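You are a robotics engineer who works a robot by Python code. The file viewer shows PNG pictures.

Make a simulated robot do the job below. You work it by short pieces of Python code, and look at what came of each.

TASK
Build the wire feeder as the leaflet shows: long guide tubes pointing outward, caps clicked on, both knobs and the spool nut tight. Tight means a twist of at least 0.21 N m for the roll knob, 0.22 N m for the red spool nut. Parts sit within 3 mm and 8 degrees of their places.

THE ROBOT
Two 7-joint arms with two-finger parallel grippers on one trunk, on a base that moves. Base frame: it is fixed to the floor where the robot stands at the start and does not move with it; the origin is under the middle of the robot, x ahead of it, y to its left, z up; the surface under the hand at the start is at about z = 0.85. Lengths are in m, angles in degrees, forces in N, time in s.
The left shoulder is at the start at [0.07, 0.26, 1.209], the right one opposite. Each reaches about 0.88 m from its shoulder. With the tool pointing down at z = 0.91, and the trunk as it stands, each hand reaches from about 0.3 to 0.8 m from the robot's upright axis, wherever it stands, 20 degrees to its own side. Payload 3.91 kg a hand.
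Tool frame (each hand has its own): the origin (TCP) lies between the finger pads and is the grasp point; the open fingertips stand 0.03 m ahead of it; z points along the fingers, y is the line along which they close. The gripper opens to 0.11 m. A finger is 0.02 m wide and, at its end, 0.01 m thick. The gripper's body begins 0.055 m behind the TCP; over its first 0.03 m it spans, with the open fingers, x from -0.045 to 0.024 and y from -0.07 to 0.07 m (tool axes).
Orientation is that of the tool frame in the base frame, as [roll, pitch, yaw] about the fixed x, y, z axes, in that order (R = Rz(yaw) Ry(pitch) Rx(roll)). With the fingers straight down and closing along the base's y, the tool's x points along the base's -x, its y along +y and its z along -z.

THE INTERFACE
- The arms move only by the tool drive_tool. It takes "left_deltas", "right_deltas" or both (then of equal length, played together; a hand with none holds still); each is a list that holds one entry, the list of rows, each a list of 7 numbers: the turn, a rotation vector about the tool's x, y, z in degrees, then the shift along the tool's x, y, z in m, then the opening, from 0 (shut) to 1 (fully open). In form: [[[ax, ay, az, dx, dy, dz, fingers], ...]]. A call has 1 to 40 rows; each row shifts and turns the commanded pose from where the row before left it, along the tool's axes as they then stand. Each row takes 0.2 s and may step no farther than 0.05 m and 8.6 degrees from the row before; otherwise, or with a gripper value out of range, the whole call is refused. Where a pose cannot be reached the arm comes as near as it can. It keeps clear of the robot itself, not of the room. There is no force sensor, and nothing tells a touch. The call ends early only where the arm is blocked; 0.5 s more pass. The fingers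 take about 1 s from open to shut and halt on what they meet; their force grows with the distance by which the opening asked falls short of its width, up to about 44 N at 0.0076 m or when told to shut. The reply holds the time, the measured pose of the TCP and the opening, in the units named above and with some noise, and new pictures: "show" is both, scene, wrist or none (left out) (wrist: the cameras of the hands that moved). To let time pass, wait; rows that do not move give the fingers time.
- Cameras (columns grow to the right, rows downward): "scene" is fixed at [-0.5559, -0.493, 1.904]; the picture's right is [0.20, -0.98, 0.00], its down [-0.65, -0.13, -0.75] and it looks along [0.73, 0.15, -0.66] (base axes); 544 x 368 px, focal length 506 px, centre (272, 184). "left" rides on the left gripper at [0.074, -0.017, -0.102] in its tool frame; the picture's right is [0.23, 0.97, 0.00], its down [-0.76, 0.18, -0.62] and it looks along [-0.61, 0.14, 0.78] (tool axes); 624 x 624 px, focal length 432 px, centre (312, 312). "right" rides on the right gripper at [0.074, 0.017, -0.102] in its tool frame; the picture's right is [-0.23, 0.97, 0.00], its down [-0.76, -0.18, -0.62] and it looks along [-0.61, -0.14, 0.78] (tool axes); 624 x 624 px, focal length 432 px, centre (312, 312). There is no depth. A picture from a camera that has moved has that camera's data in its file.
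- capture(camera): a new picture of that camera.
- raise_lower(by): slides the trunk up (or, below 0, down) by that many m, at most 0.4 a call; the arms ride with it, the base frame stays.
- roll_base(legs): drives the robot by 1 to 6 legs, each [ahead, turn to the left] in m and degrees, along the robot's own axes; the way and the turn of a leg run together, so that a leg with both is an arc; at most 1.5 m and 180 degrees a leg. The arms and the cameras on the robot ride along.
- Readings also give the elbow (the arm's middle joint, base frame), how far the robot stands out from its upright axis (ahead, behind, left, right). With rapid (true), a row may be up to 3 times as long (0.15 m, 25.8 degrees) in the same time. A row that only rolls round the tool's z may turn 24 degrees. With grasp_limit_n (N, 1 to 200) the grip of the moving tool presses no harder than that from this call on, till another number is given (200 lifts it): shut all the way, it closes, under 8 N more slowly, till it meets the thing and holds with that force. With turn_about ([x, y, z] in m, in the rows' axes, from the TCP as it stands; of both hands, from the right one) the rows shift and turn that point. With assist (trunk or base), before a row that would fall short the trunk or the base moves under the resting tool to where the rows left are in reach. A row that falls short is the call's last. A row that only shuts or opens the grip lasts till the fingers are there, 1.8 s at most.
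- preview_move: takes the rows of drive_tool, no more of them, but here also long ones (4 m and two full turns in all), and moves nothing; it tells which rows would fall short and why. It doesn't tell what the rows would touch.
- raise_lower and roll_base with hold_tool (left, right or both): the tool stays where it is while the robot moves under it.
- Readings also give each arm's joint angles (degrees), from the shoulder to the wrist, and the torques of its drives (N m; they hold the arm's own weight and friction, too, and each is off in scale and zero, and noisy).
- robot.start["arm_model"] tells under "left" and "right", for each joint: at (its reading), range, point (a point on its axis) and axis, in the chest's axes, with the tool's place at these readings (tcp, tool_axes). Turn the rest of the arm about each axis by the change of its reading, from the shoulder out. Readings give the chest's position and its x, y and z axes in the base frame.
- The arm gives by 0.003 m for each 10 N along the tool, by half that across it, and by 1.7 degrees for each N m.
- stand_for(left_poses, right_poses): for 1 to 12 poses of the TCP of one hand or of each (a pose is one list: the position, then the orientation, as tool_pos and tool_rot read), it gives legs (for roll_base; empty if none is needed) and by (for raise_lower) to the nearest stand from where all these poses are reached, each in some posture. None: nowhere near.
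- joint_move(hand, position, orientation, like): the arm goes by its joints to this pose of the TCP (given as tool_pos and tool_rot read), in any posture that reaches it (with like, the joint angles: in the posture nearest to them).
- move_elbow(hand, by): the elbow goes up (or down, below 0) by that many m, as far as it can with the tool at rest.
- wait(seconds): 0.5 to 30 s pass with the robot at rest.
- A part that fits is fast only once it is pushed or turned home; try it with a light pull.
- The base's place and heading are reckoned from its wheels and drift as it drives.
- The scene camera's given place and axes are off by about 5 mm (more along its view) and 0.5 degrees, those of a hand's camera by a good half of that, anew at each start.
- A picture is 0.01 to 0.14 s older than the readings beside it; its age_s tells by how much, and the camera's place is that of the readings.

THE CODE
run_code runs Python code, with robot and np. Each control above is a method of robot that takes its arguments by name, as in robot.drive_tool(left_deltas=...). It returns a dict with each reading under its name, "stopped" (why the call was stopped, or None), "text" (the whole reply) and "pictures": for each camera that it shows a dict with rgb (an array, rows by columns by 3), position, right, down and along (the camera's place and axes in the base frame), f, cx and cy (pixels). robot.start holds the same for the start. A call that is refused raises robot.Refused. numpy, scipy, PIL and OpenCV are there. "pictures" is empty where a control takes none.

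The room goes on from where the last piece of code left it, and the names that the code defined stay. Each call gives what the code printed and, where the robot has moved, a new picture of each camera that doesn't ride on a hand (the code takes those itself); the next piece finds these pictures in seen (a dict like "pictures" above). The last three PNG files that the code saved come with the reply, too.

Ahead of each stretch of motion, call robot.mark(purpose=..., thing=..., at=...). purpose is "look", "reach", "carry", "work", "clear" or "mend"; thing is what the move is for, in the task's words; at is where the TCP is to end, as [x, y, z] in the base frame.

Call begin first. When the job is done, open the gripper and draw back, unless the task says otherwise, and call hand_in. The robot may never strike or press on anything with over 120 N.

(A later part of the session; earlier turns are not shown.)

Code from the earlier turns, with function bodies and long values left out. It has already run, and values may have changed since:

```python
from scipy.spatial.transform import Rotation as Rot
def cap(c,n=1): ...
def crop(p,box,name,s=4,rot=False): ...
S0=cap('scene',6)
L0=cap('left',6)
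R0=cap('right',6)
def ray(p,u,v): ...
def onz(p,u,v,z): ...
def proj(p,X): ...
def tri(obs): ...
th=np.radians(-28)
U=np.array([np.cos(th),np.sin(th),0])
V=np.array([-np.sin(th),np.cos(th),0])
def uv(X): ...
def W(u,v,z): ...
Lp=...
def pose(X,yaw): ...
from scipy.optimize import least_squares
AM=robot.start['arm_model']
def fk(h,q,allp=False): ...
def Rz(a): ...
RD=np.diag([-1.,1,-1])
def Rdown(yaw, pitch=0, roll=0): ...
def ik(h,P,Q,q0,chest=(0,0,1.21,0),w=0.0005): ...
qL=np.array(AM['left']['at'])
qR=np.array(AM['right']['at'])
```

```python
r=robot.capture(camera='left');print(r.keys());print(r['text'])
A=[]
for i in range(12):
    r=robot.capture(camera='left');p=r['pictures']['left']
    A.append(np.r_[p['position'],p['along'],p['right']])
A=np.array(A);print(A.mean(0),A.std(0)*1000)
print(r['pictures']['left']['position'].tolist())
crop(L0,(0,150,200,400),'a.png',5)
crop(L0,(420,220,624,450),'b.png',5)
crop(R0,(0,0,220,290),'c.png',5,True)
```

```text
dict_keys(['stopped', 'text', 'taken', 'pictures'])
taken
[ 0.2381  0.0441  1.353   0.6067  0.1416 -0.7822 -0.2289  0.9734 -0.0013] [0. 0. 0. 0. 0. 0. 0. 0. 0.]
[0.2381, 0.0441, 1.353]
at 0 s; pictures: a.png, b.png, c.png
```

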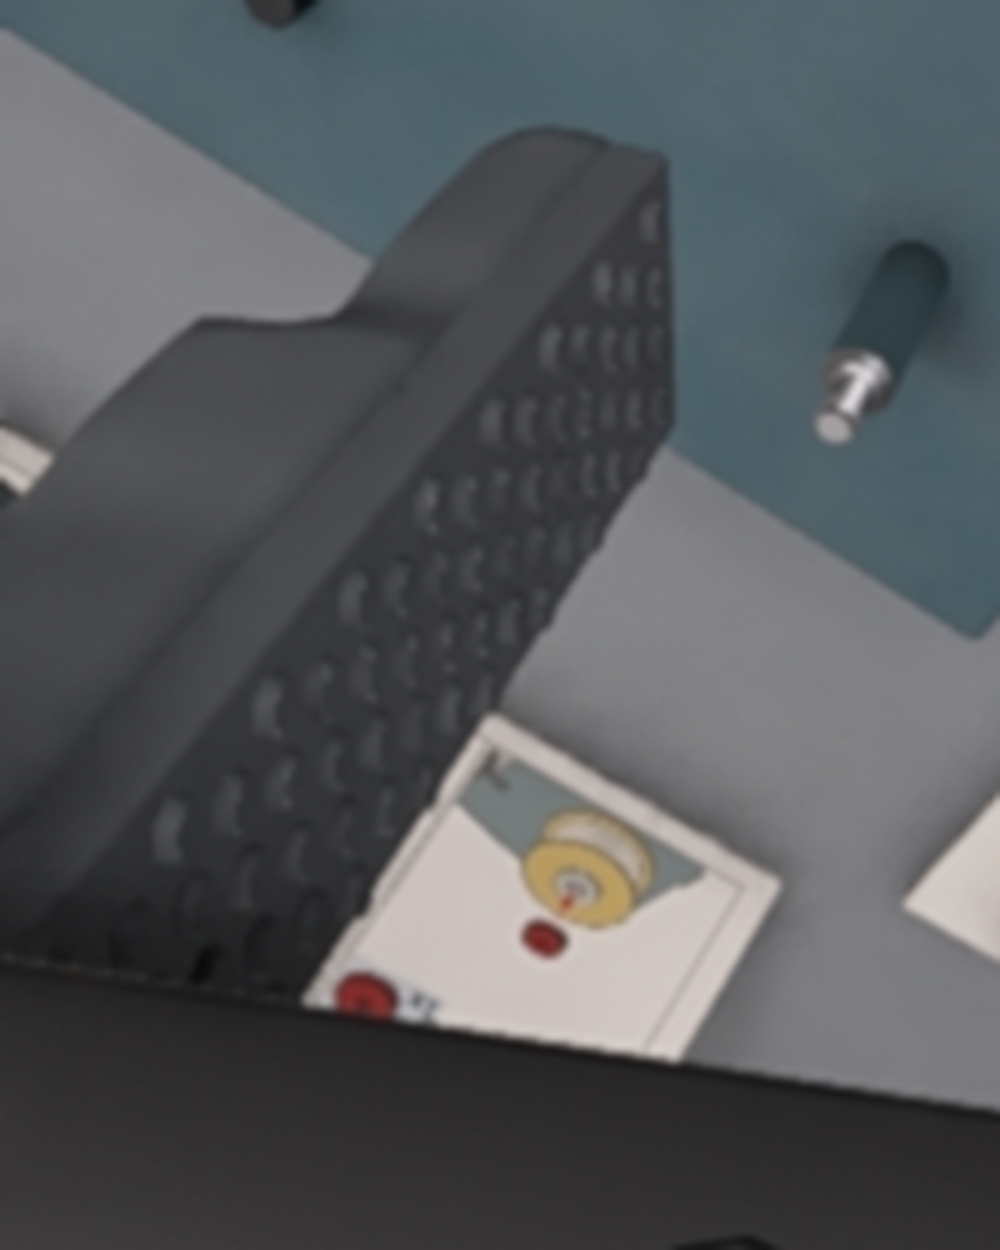

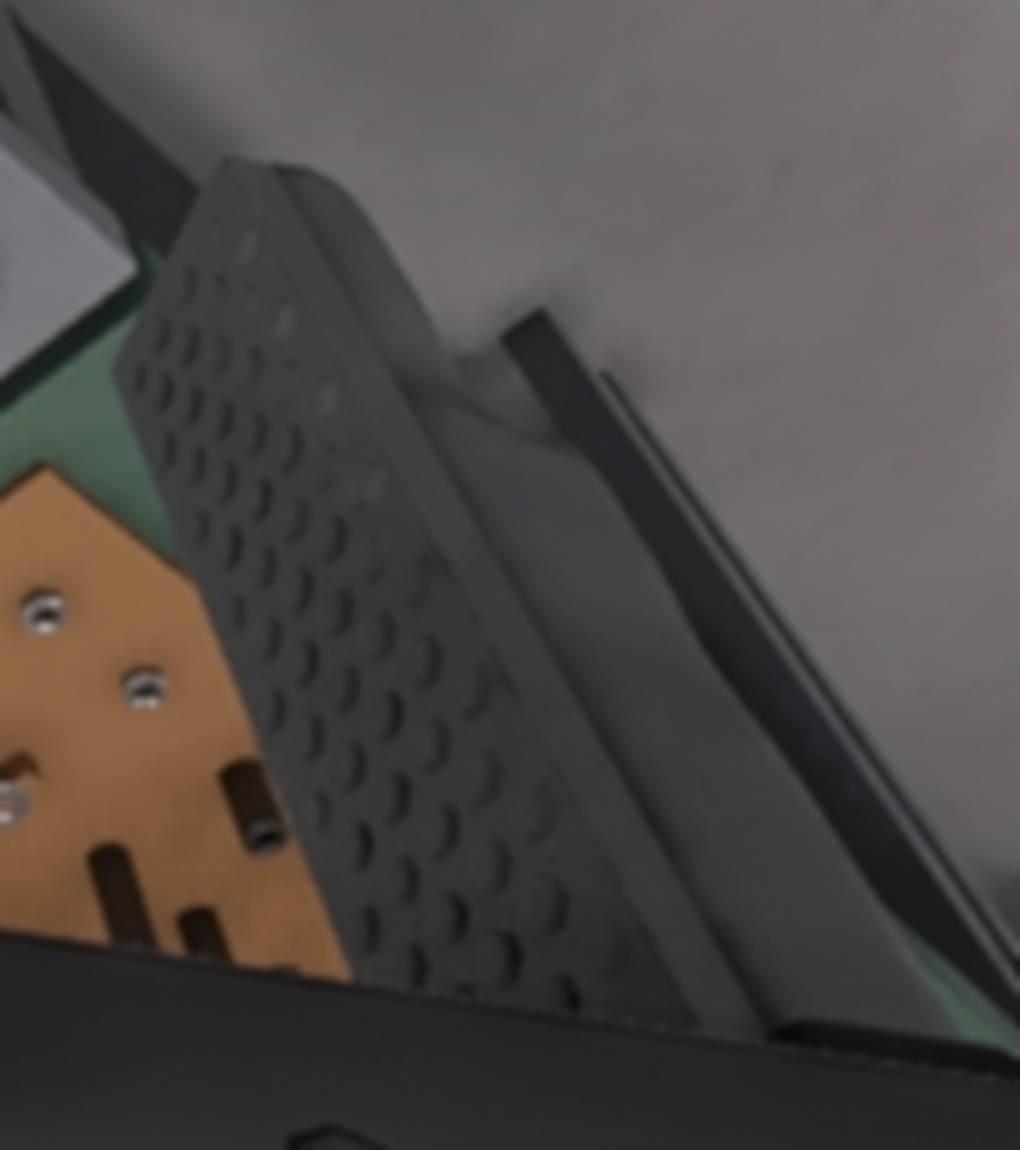

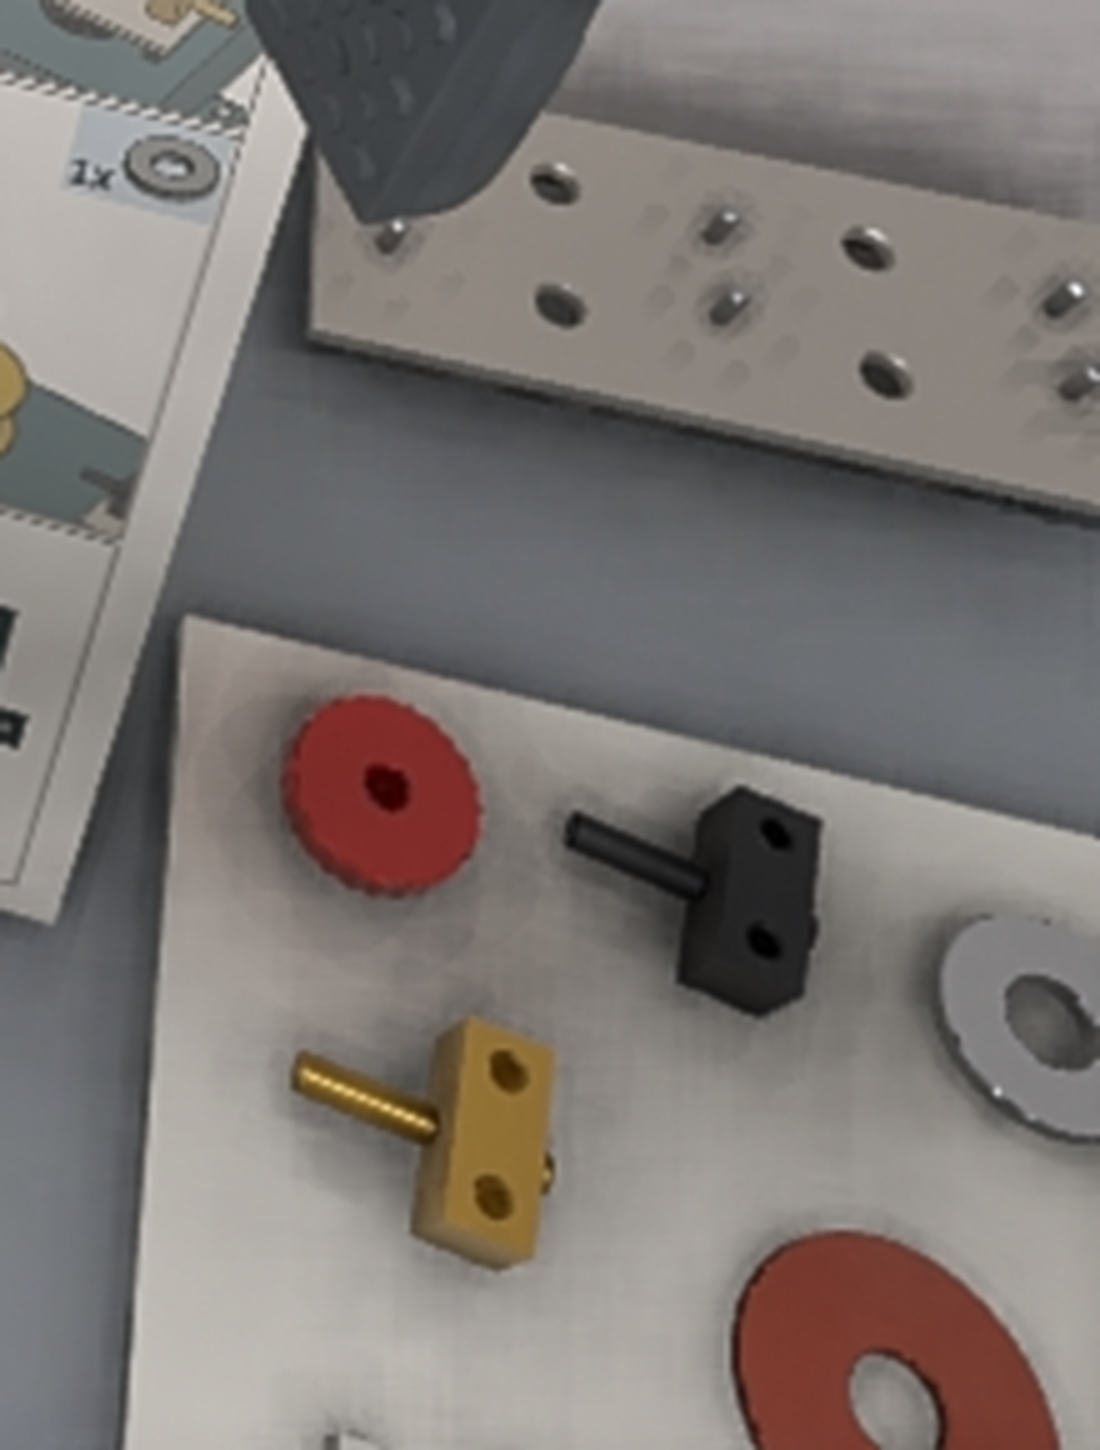

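```python
def RotM(e): return Rot.from_euler('xyz',e,degrees=True).as_matrix()
ST=dict(robot.start)
CMD={h:[np.array(ST[h+'_tool_pos']),RotM(ST[h+'_tool_rot']),1.0] for h in ['left','right']}
def meas(h,r=None):
    r=r or ST
    return np.array(r[h+'_tool_pos']),RotM(r[h+'_tool_rot'])
def interp(P0,Q0,g0,P1,Q1,g1,step=0.04,ang=8.0,n=None,ease=True):
    P1=np.array(P1,float)
    rv=Rot.from_matrix(Q0.T@Q1).as_rotvec();a=np.degrees(np.linalg.norm(rv));d=np.linalg.norm(P1-P0)
    m=max(d/step,a/ang,1e-6)
    if n is None:
        n=int(np.ceil(m))
        if ease and n>=3: n+=1
    wts=np.ones(n)
    if ease and n>=4 and n-1>=m: wts[0]=wts[-1]=0.5
    s=np.cumsum(wts)/wts.sum()
    return [(P0+(P1-P0)*t,Q0@Rot.from_rotvec(rv*t).as_matrix(),g0+(g1-g0)*t) for t in s]
def plan(h,wps,start=None):
    # wps: list of dict(P,Q,g,step,ang,n)
    P,Q,g=start or CMD[h];out=[]
    for w in wps:
        P1=np.array(w.get('P',P),float);Q1=w.get('Q',Q);g1=w.get('g',g)
        out+=interp(P,Q,g,P1,Q1,g1,w.get('step',0.04),w.get('ang',8.0),w.get('n'),w.get('ease',True))
        P,Q,g=P1,Q1,g1
    return out
def torows(h,poses,start=None):
    P,Q,g=start or CMD[h];rows=[]
    for P1,Q1,g1 in poses:
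        rows.append([float(x) for x in np.r_[np.degrees(Rot.from_matrix(Q.T@Q1).as_rotvec()),Q.T@(P1-P),np.clip(g1,0,1)]])
        P,Q=P1,Q1
    return rows
def prep(left,right):
    pl={h:w for h,w in (('left',left),('right',right)) if w}
    pl={h:(plan(h,w) if isinstance(w[0],dict) else list(w)) for h,w in pl.items()}
    n=max(len(v) for v in pl.values())
    for h in pl: pl[h]+= [pl[h][-1]]*(n-len(pl[h]))
    return pl,n
def prev(left=None,right=None):
    pl,n=prep(left,right)
    r=robot.preview_move(**{h+'_deltas':[torows(h,pl[h])[:40]] for h in pl})
    print(n,'rows:',r['text']);return r
LOG=[]
def report(r,hs):
    for h in hs:
        P,Q=meas(h,r)
        print(h,'P',P,'err mm',((P-CMD[h][0])*1000).round(1),'rot err',np.degrees(Rot.from_matrix(Q@CMD[h][1].T).as_rotvec()).round(2),'w',r[h+'_width'],'\n   q',r[h+'_joint angles'],'tq',r[h+'_joint torques'])
    print('t',r['clock'],'stopped',r['stopped'],'chest',r['chest position'])
def go(left=None,right=None,quiet=False,**kw):
    global ST
    pl,n=prep(left,right)
    for i in range(0,n,40):
        args={h+'_deltas':[torows(h,pl[h][i:i+40])] for h in pl}
        r=robot.drive_tool(**args,**kw)
        for h in pl: CMD[h]=list(pl[h][i:i+40][-1])
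        ST=r;LOG.append((r,{h:list(CMD[h]) for h in CMD}))
        if r['stopped']:
            print('STOPPED',r['text']);break
    if not quiet: report(r,pl.keys())
    return r
wl=[dict(P=[0.33,0.06,1.20],Q=Rdown(105))]
wr=[dict(P=[0.42,-0.25,1.25],Q=Rdown(-17,18),n=12)]
prev(wl,wr)
```

```text
15 rows: right hand would fall short: row 8, 9, 10, 11, 12 (row 8: joint 5, 7 at its end (1 is at the shoulder); short by 0.008 m and 2.0 degrees; another posture of the arm reaches the last pose; with assist the robot looks for a place from which the rows are in reach)
at 0 s; pictures: scene
```

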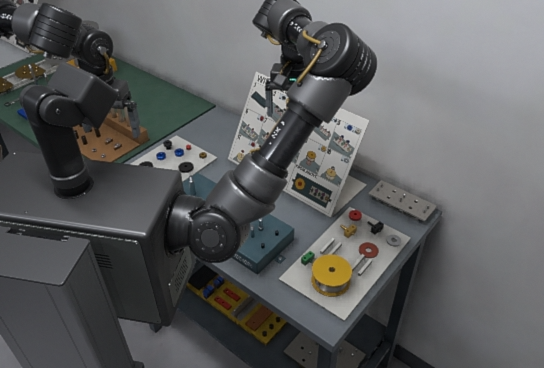

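```python
for P,y,p in [([0.42,-0.28,1.17],-8,20),([0.42,-0.28,1.2],-8,18),([0.40,-0.30,1.16],-5,22),([0.44,-0.30,1.2],-5,16)]:
    print(P,y,p,ik('right',P,Rdown(y,p),qR)[0].round(0))
    prev(wl,[dict(P=P,Q=Rdown(y,p),n=12)])
```

```text
[0.42, -0.28, 1.17] -8 20 [-42. 133.  76. 129. -83.  23. 171.]
15 rows: right hand would fall short: row 8, 9, 10, 11, 12 (row 8: joint 7 at its end (1 is at the shoulder); short by 0.005 m and 1.0 degrees; another posture of the arm reaches the last pose; with assist the robot looks for a place from which the rows are in reach)
[0.42, -0.28, 1.2] -8 18 [-36. 136.  72. 126. -83.  29. 171.]
15 rows: right hand would fall short: row 9, 10, 11, 12 (row 9: joint 5, 7 at its end (1 is at the shoulder); short by 0.006 m and 1.0 degrees; the last pose is in reach with the trunk moved by 0.05 m; with assist the robot looks for a place from which the rows are in reach)
[0.4, -0.3, 1.16] -5 22 [ -8. 146.  20. 140. -38.  15. 171.]
15 rows: right hand would fall short: row 9, 10, 11, 12 (row 9: joint 5, 7 at its end (1 is at the shoulder); short by 0.01 m and 2.0 degrees; another posture of the arm reaches the last pose; with assist the robot looks for a place from which the rows are in reach)
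[0.44, -0.3, 1.2] -5 16 [-37. 135.  71. 125. -83.  26. 171.]
15 rows: every row is in reach
at 0 s; pictures: scene
```

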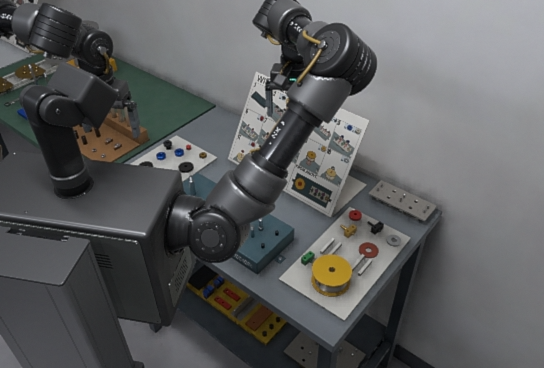

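```python
CAM0={}
for h,p in (('left',L0),('right',R0)):
    P,Q=meas(h,robot.start)
    C=np.array([p['right'],p['down'],p['along']]).T
    CAM0[h]=(Q.T@(p['position']-P),Q.T@C)
    print(h,CAM0[h])
def campose(h,P,Q,cam=None):
    t,C=(cam or CAM0)[h];M=Q@C
    return dict(position=np.array(P)+Q@t,right=M[:,0],down=M[:,1],along=M[:,2],f=432.5,cx=312.,cy=312.)
X5=tri([(S0,1017/3,360/3),(R0,473/2,737/2)])[0];BR=np.array([0.4957,-0.4514,0.853]);BL=onz(S0,684/3,477/3,0.853)
nrm=np.cross(BL-BR,X5-BR)
def onpl(p,u,v,X,n):
    o,d=ray(p,u,v);return o+d*((X-o)@n)/(d@n)
TR=onpl(S0,1107/3,360/3,BR,nrm);TL=onpl(S0,768/3,215/3,BR,nrm)
for X in (BL,BR,TR,TL): print(X,uv(X))
for P,y,p in [([0.44,-0.30,1.2],-5,16),([0.44,-0.30,1.22],-3,19),([0.43,-0.31,1.22],0,20)]:
    c=campose('right',P,Rdown(y,p));print(proj(c,np.array([BL,BR,TR,TL])).round(0).tolist())
    prev(wl,[dict(P=P,Q=Rdown(y,p),n=12)])
```

```text
left (array([ 0.0731, -0.0179, -0.1022]), array([[ 0.2272, -0.7616, -0.6069],
       [ 0.9738,  0.1776,  0.1419],
       [-0.0004, -0.6232,  0.782 ]]))
right (array([ 0.073 ,  0.0164, -0.1021]), array([[-0.2289, -0.761 , -0.6072],
       [ 0.9735, -0.18  , -0.1413],
       [-0.0018, -0.6234,  0.7819]]))
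[ 0.7012 -0.0909  0.853 ] [0.6619 0.2489 0.853 ]
[ 0.4957 -0.4514  0.853 ] [ 0.6496 -0.1658  0.853 ]
[ 0.6236 -0.5259  1.1191] [ 0.7975 -0.1716  1.1191]
[ 0.8282 -0.1632  1.1156] [0.8079 0.2447 1.1156]
[[538.0, 143.0], [153.0, 76.0], [118.0, 407.0], [545.0, 413.0]]
15 rows: every row is in reach
[[522.0, 119.0], [141.0, 38.0], [109.0, 370.0], [519.0, 381.0]]
15 rows: every row is in reach
[[515.0, 129.0], [145.0, 30.0], [107.0, 365.0], [505.0, 382.0]]
15 rows: every row is in reach
at 0 s; pictures: scene
```

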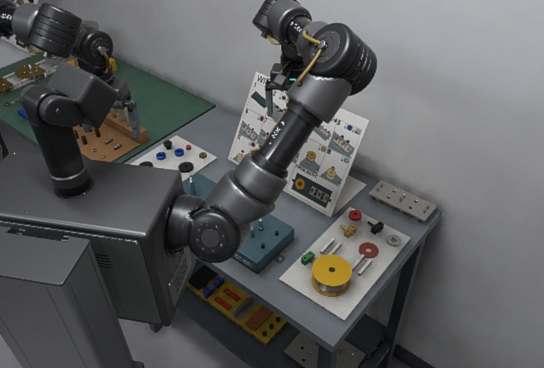

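```python
wr=[dict(P=[0.43,-0.31,1.22],Q=Rdown(5,24),n=12)]
r=prev(wl,wr)
if 'every row' in r['text']:
    robot.mark(purpose='look',thing='the leaflet and the clearance to the table',at=[0.43,-0.31,1.22])
    go(wl,wr)
    R1=cap('right',4);L1=cap('left',4)
    crop(R1,(60,0,560,380),'a.png',3.4,True)
    crop(L1,(0,0,624,450),'b.png',2.2,True)
```

```text
15 rows: every row is in reach
left P [0.3303 0.0587 1.2001] err mm [ 0.3 -1.3  0.1] rot err [ 0.12 -0.07  0.1 ] w 0.1102 
   q [138.3, 12.7, -90.5, 124.4, -67.4, 43.7, -44.3] tq [16.59, 1.92, 4.73, -4.66, -0.11, 0.01, 0.04]
right P [ 0.4282 -0.3102  1.2204] err mm [-1.8 -0.2  0.4] rot err [ 0.2  -0.18  0.08] w 0.1099 
   q [-19.7, 133.3, 53.8, 132.1, -67.4, 22.7, 165.8] tq [10.22, 8.91, 3.56, -5.36, 0.09, 0.09, 0.16]
t 3.4 stopped None chest [0.0003, -0.0006, 1.2093]
at 3 s; pictures: scene, a.png, b.png
```

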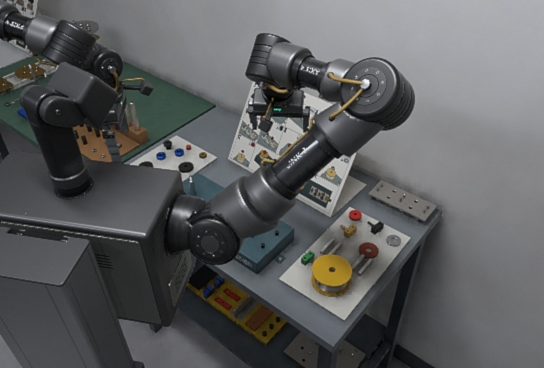

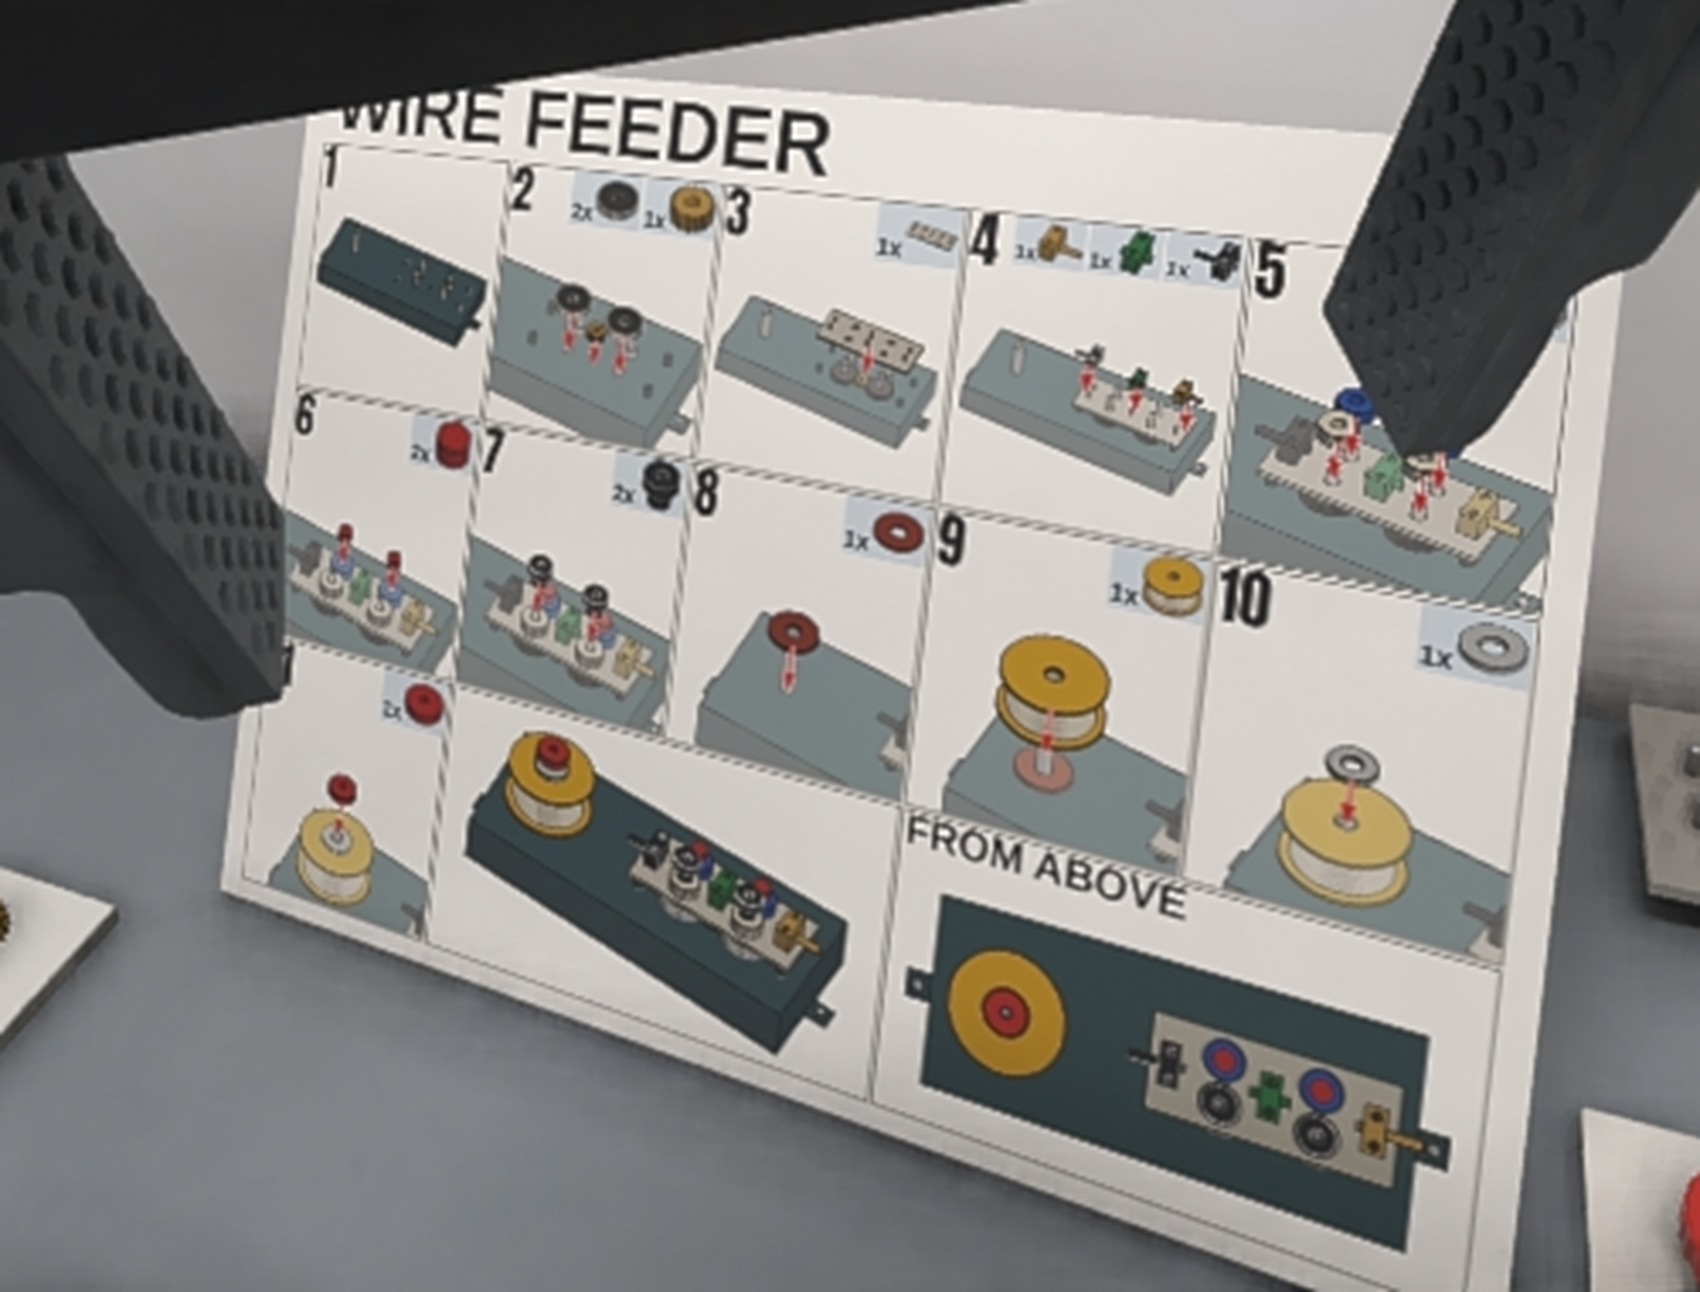

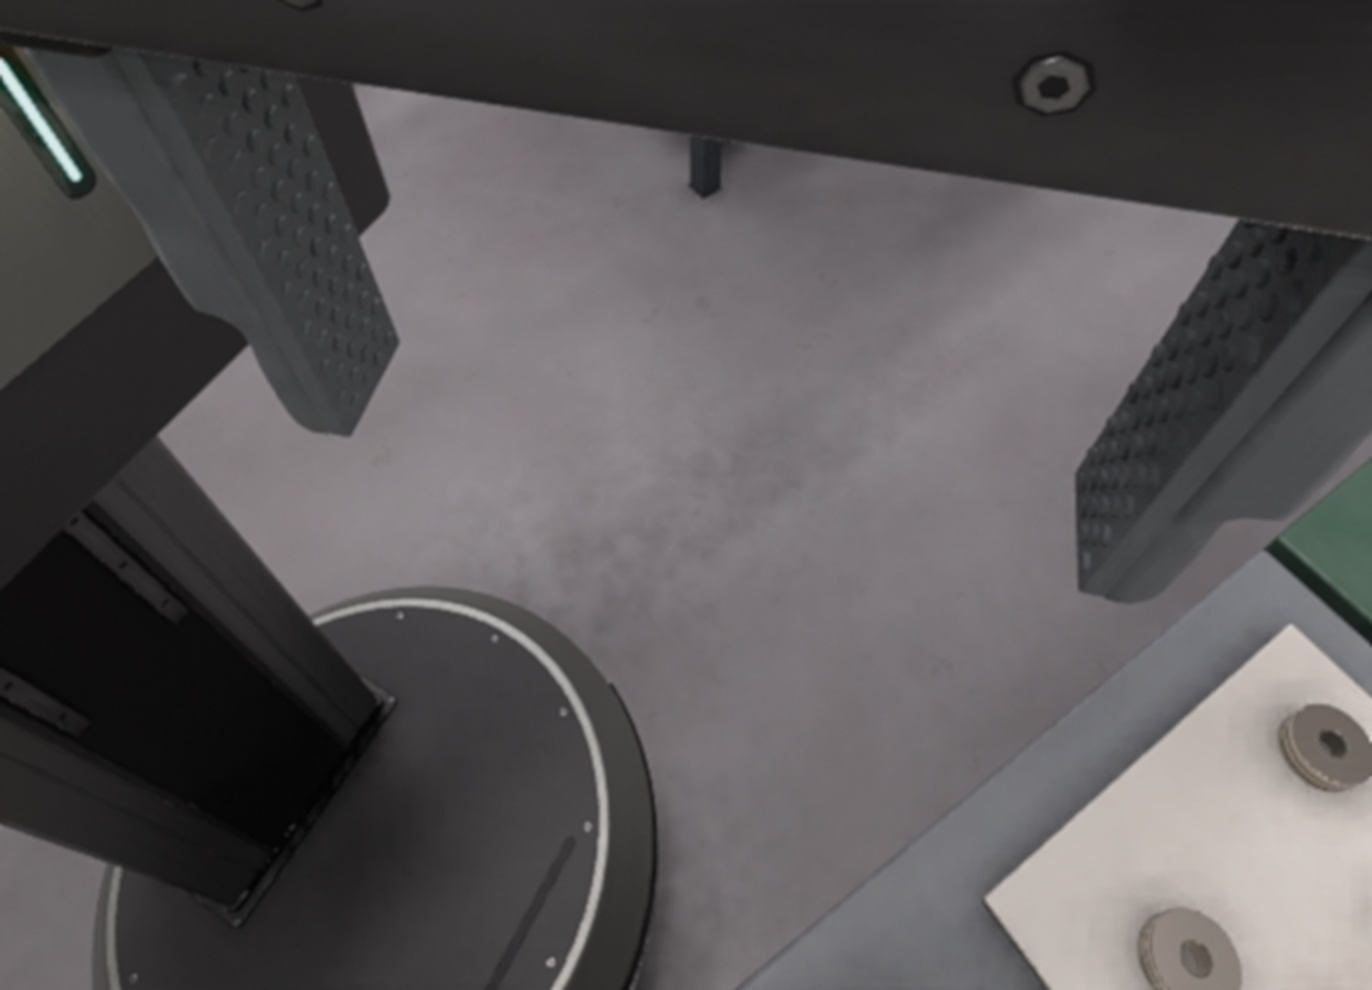

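```python
def unrot(x,y,box,s): return box[2]-x/s, box[3]-y/s
for z in [0.0,0.1,0.2,0.3]:
    print(z,[np.hypot(*onz(L1,*unrot(x,y,(0,0,624,450),2.2),z)[:2]).round(3) for x,y in [(430,586),(610,684),(657,850),(93,950),(640,980)]])
print('leg',uv(onz(L0,710/2,217/2,0)),uv(onz(L0,753/2,259/2,0)))
for z in [0.15,0.2,0.25,0.3,0.35,0.4,0.5]:
    print(z,uv(onz(L0,372/2,0,z)),uv(onz(L0,680/2,287/2,z)),uv(onz(S0,537/3,925/3,z)),uv(onz(S0,755/3,1100/3,z)))
print('chest',[onz(S0,u/3,v/3,z) for u,v in [(541,513),(440,706)] for z in (1.28,1.3)])
crop(R1,(115,5,305,125),'a.png',8,True)
crop(R1,(270,230,430,340),'b.png',9,True)
crop(R1,(380,130,490,240),'c.png',9,True)
```

```text
0.0 [np.float64(0.35), np.float64(0.305), np.float64(0.285), np.float64(0.363), np.float64(0.289)]
0.1 [np.float64(0.307), np.float64(0.291), np.float64(0.287), np.float64(0.315), np.float64(0.295)]
0.2 [np.float64(0.266), np.float64(0.279), np.float64(0.29), np.float64(0.268), np.float64(0.301)]
0.3 [np.float64(0.229), np.float64(0.271), np.float64(0.294), np.float64(0.224), np.float64(0.306)]
leg [0.3495 0.4548 0.    ] [0.3487 0.5444 0.    ]
0.15 [ 0.4214 -0.0268  0.15  ] [0.4214 0.4528 0.15  ] [0.436  0.3672 0.15  ] [ 0.4319 -0.0312  0.15  ]
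0.2 [ 0.4117 -0.0194  0.2   ] [0.4118 0.4402 0.2   ] [0.4162 0.3369 0.2   ] [ 0.4122 -0.0501  0.2   ]
0.25 [ 0.4021 -0.0121  0.25  ] [0.4021 0.4277 0.25  ] [0.3964 0.3065 0.25  ] [ 0.3925 -0.0691  0.25  ]
0.3 [ 0.3925 -0.0047  0.3   ] [0.3925 0.4151 0.3   ] [0.3765 0.2762 0.3   ] [ 0.3728 -0.0881  0.3   ]
0.35 [0.3828 0.0027 0.35  ] [0.3829 0.4026 0.35  ] [0.3567 0.2459 0.35  ] [ 0.3531 -0.107   0.35  ]
0.4 [0.3732 0.0101 0.4   ] [0.3732 0.39   0.4   ] [0.3369 0.2156 0.4   ] [ 0.3334 -0.126   0.4   ]
0.5 [0.3539 0.0248 0.5   ] [0.354  0.3649 0.5   ] [0.2972 0.155  0.5   ] [ 0.294  -0.1639  0.5   ]
chest [array([ 0.1369, -0.1743,  1.28  ]), array([ 0.1147, -0.1845,  1.3   ]), array([-0.0333, -0.1743,  1.28  ]), array([-0.0501, -0.1845,  1.3   ])]
at 3 s; pictures: a.png, b.png, c.png
```

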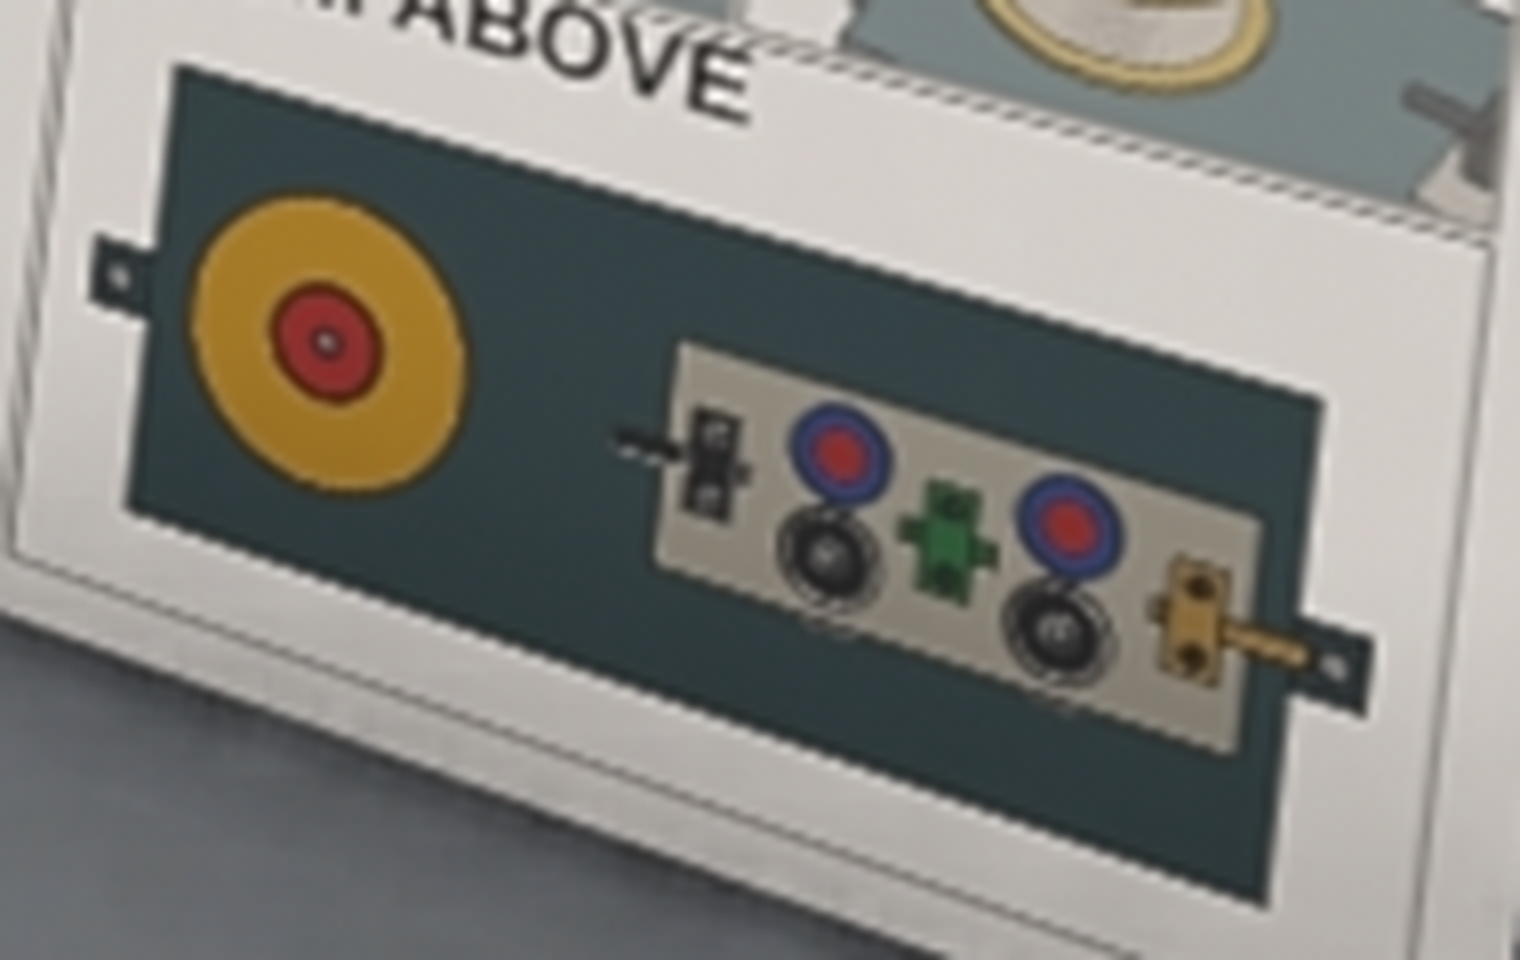

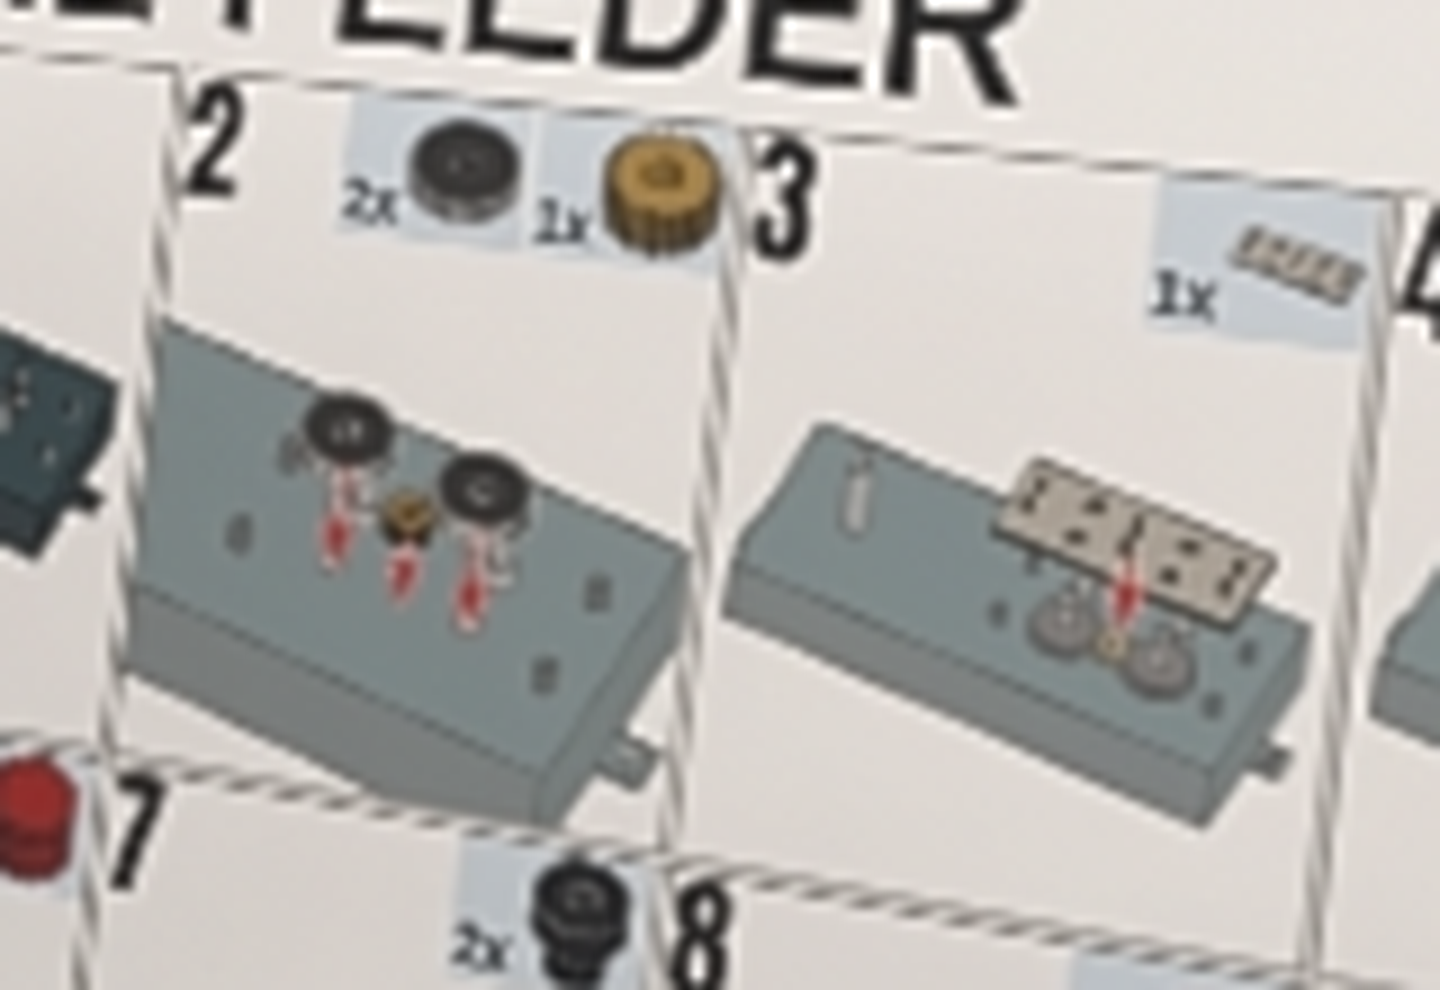

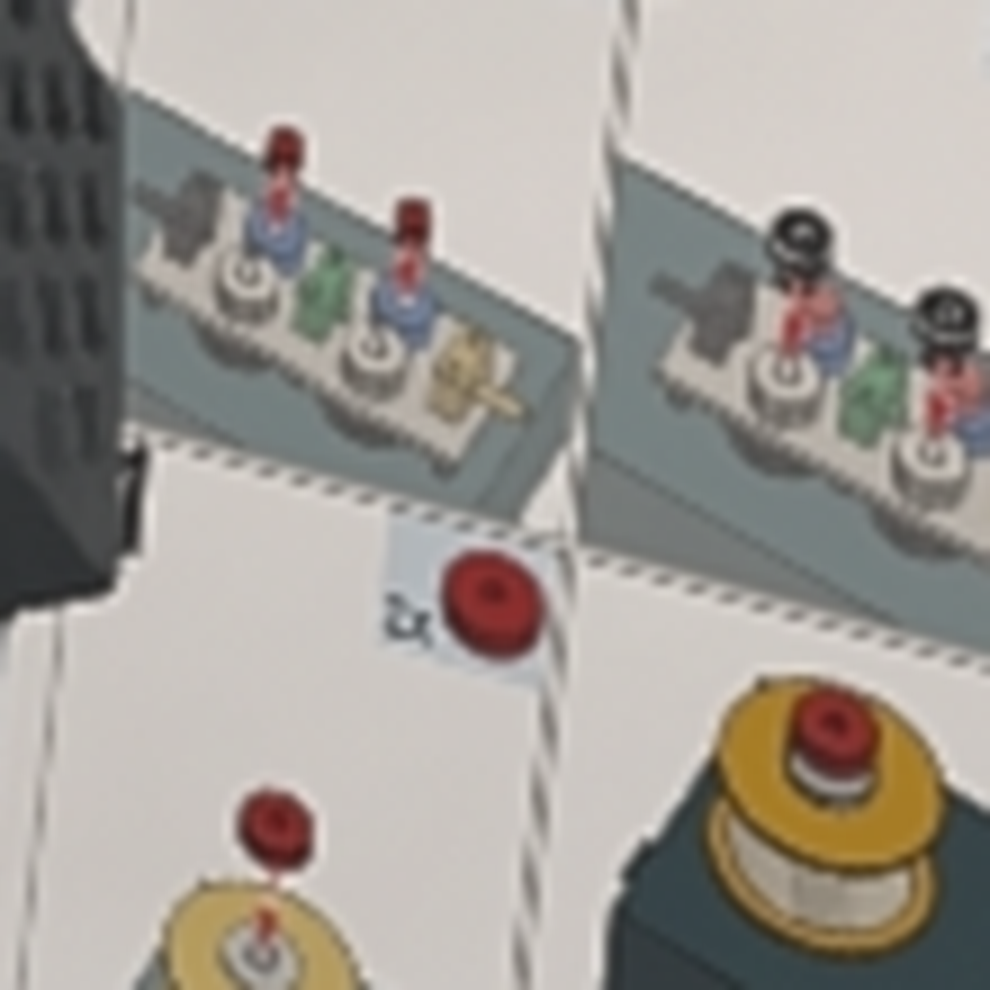

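```python
for h,p in (('left',L1),('right',R1)):
    P,Q=meas(h);C=np.array([p['right'],p['down'],p['along']]).T
    print(h,Q.T@(p['position']-P),np.degrees(Rot.from_matrix((Q.T@C)@CAM0[h][1].T).as_rotvec()))
for i in range(3):
    r=robot.wait(seconds=0.5);p=robot.capture(camera='left')['pictures']['left']
    print(r['left_tool_pos'],r['left_tool_rot'],p['position'],p['along'],r['left_joint angles'],r['left_joint torques'],r['robot x, y, heading'],r['chest position'])
rng=np.random.default_rng(0)
def ikbest(h,P,Q,ch,n=6):
    rg=np.array(AM[h]['range']);best=None
    mid=rg.mean(1)
    seeds=[np.array(ST[h+'_joint angles'])]+[rng.uniform(rg[:,0],rg[:,1]) for i in range(n)]
    out=[]
    for s in seeds:
        q,e=ik(h,P,Q,s,ch,w=0.0002);out.append((round(e,3),q.round(0)))
    return out
T={'right':dict(plate=([0.597,-0.657,0.895],62),black=([.474,-.588,.885],62),spool=([.268,-.481,.92],62),spind=([.48,-.052,.99],62),pl=([.37,-.245,.93],62)),
   'left':dict(capB=([.733,.056,.885],150),pin=([.704,-.006,.885],150),sh=([.3475,-.2568,.93],150),roll=([.51,.1,.89],150))}
for u0,v0,hd,z in [(0.08,0,-15,1.13),(0.08,-0.02,-20,1.13),(0.08,-0.03,-10,1.13),(0.08,0,-15,1.21)]:
    X=W(u0,v0,z);ch=(X[0],X[1],z,hd);print(ch)
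    for h in T:
        for n,(P,y) in T[h].items():
            q0=np.array(ST[h+'_joint angles']);q0[6]=0
            q,e=ik(h,P,Rdown(y),q0,ch);print('  ',h,n,q.round(0),round(e,4))
```

```text
left [ 0.0736 -0.0179 -0.1029] [-0.0487  0.0486 -0.085 ]
right [ 0.0734  0.0177 -0.1008] [-0.0302  0.1219 -0.0931]
[0.3306, 0.059, 1.2001] [-179.9, 0.0, -75.0] [ 0.3667 -0.0076  1.3029] [-0.294   0.5495 -0.782 ] [138.3, 12.8, -90.4, 124.4, -67.4, 43.7, -44.4] [17.16, 1.84, 4.58, -4.73, -0.15, 0.04, -0.08] [0.0034, -0.0019, -0.0] [0.0005, -0.0004, 1.2094]
[0.3307, 0.0591, 1.2001] [-179.9, 0.0, -75.0] [ 0.3668 -0.0076  1.3029] [-0.2939  0.5495 -0.782 ] [138.3, 12.8, -90.4, 124.4, -67.4, 43.7, -44.5] [17.28, 1.66, 4.68, -5.4, -0.09, 0.03, 0.02] [0.0034, -0.0019, -0.0] [0.0006, -0.0004, 1.2094]
[0.3307, 0.0591, 1.2001] [-179.9, 0.0, -75.0] [ 0.3668 -0.0076  1.3029] [-0.2939  0.5495 -0.782 ] [138.3, 12.8, -90.4, 124.4, -67.4, 43.7, -44.5] [17.4, 1.62, 4.36, -4.92, -0.16, 0.08, -0.01] [0.0034, -0.0019, -0.0] [0.0006, -0.0004, 1.2094]
(np.float64(0.07063580742871416), np.float64(-0.03755772502287127), 1.13, -15)
   right plate [-65. 146.  31.  67. -47.  33.  51.] 0.035
   right black [-63. 134.  45.  95. -64.  17.  58.] 0.0
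   right spool [-28. 146.  -3. 143. -27.   5.  81.] 0.0162
   right spind [-65. 146.  79. 132. -41.  10. 120.] 0.1955
   right pl [-65. 146.  75. 143. -60.  10. 123.] 0.0594
   left capB [ 112.   20. -134.   80.  -57.   26.  -46.] 0.0
   left pin [ 111.   15. -130.   82.  -58.   25.  -38.] 0.0
   left sh [108. -22. -92.  99. -78.  15.  17.] 0.0027
   left roll [ 111.   38. -114.  136.  -70.    4.   -9.] 0.0
(np.float64(0.06124637617299634), np.float64(-0.0552166768800498), 1.13, -20)
   right plate [-65. 146.  39.  74. -45.  25.  53.] 0.069
   right black [-65. 145.  45.  90. -60.  20.  60.] 0.0
   right spool [-36. 146.  17. 143. -37.   4.  90.] 0.0057
   right spind [-65. 146.  78. 133. -36.   8. 116.] 0.2363
   right pl [-65. 146.  74. 140. -54.   8. 116.] 0.091
   left capB [ 113.   30. -134.   85.  -60.   23.  -47.] 0.0
   left pin [ 112.   25. -130.   88.  -60.   21.  -38.] 0.0
   left sh [ 117.  -16. -102.  109.  -63.   18.   26.] 0.0
   left roll [ 112.   48. -115.  140.  -73.    3.  -10.] 0.0
(np.float64(0.05655166054513743), np.float64(-0.06404615280863908), 1.13, -10)
   right plate [-65. 146.  28.  65. -49.  36.  52.] 0.0136
   right black [-60. 129.  43. 100. -65.  14.  63.] 0.0
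   right spool [-28. 146.  -7. 143. -25.   8.  84.] 0.0331
   right spind [-65. 146.  78. 131. -42.  10. 123.] 0.1914
   right pl [-65. 146.  75. 143. -60.  10. 128.] 0.0591
   left capB [ 111.   13. -139.   71.  -53.   33.  -50.] 0.0
   left pin [ 110.    8. -134.   74.  -55.   30.  -43.] 0.0
   left sh [108. -22. -92. 100. -78.  15.  13.] 0.0031
   left roll [ 112.   36. -116.  130.  -69.    5.  -19.] 0.0
(np.float64(0.07063580742871416), np.float64(-0.03755772502287127), 1.21, -15)
   right plate [-65. 146.  18.  77. -26.  25.  63.] 0.0618
   right black [-65. 143.  23.  94. -38.  17.  66.] 0.0
   right spool [-47. 146.  -3. 143. -21. -14.  80.] 0.003
   right spind [-65. 146.  67. 134. -34.   3. 114.] 0.2122
   right pl [-65. 146.  54. 142. -45.  -4. 112.] 0.0822
   left capB [ 103.   19. -136.   76.  -52.   21.  -46.] 0.0
   left pin [ 102.   13. -132.   79.  -53.   19.  -38.] 0.0
   left sh [ 92. -22. -95.  96. -83.   1.  13.] 0.0071
   left roll [ 101.   36. -120.  131.  -66.   -9.  -13.] 0.0
at 5 s; pictures: scene
```

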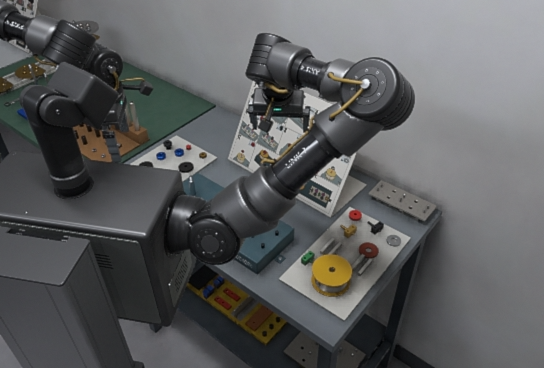

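```python
def ikm(h,P,Q,q0,ch,wm=0.003):
    # IK that also keeps away from joint limits
    C=Rz(ch[3]);Pc=C.T@(np.array(P)-np.array(ch[:3]));Qc=C.T@Q
    rg=np.array(AM[h]['range']);mid=rg.mean(1);hw=(rg[:,1]-rg[:,0])/2
    def f(q):
        p,r=fk(h,q)
        return np.r_[(p-Pc),0.2*Rot.from_matrix(r@Qc.T).as_rotvec(),wm*((q-mid)/hw)**3]
    s=least_squares(f,np.clip(q0,rg[:,0]+1.1,rg[:,1]-1.1),bounds=(rg[:,0]+1,rg[:,1]-1))
    p,r,pts=fk(h,s.x,True)
    return s.x,np.linalg.norm(s.fun[:6]),C@pts[3]+np.array(ch[:3])
X=W(0.08,0,1.13);ch=(X[0],X[1],1.13,-15)
for n,(P,y) in T['right'].items():
    print(n);rg=np.array(AM['right']['range']);seen_=[]
    for i in range(14):
        q,e,el=ikm('right',P,Rdown(y),rng.uniform(rg[:,0],rg[:,1]),ch)
        if e<0.003 and not any(np.abs(q-s).max()<15 for s in seen_):
            seen_.append(q);print('   ',q.round(0),round(e,4),el.round(2))
```

```text
plate
    [  74.   16.  -20.   23.   76. -114. -161.] 0.0005 [ 0.4  -0.49  1.06]
    [ 102.   23. -143.   36.  -67.   45.   30.] 0.0002 [ 0.38 -0.52  1.18]
    [104.  13. 141.  43.  57.  48. 129.] 0.0001 [ 0.39 -0.5   1.2 ]
black
    [113.  -7. 126.  96.  55.  20. 105.] 0.0 [ 0.42 -0.38  1.26]
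    [ 113.   48. -127.   94.  -70.   14.   56.] 0.0 [ 0.25 -0.63  1.22]
    [-57. 139.  31.  96. -52.  21.  62.] 0.0001 [ 0.26 -0.6   1.27]
spool
spind
    [ 125.  -13. -106.   98.  -61.   30.  127.] 0.0001 [ 0.39 -0.27  1.33]
pl
    [ 121.   14. -113.  140.  -57.    9.  136.] 0.0001 [ 0.37 -0.45  1.32]
at 5 s; pictures: none, as the robot has not moved
```

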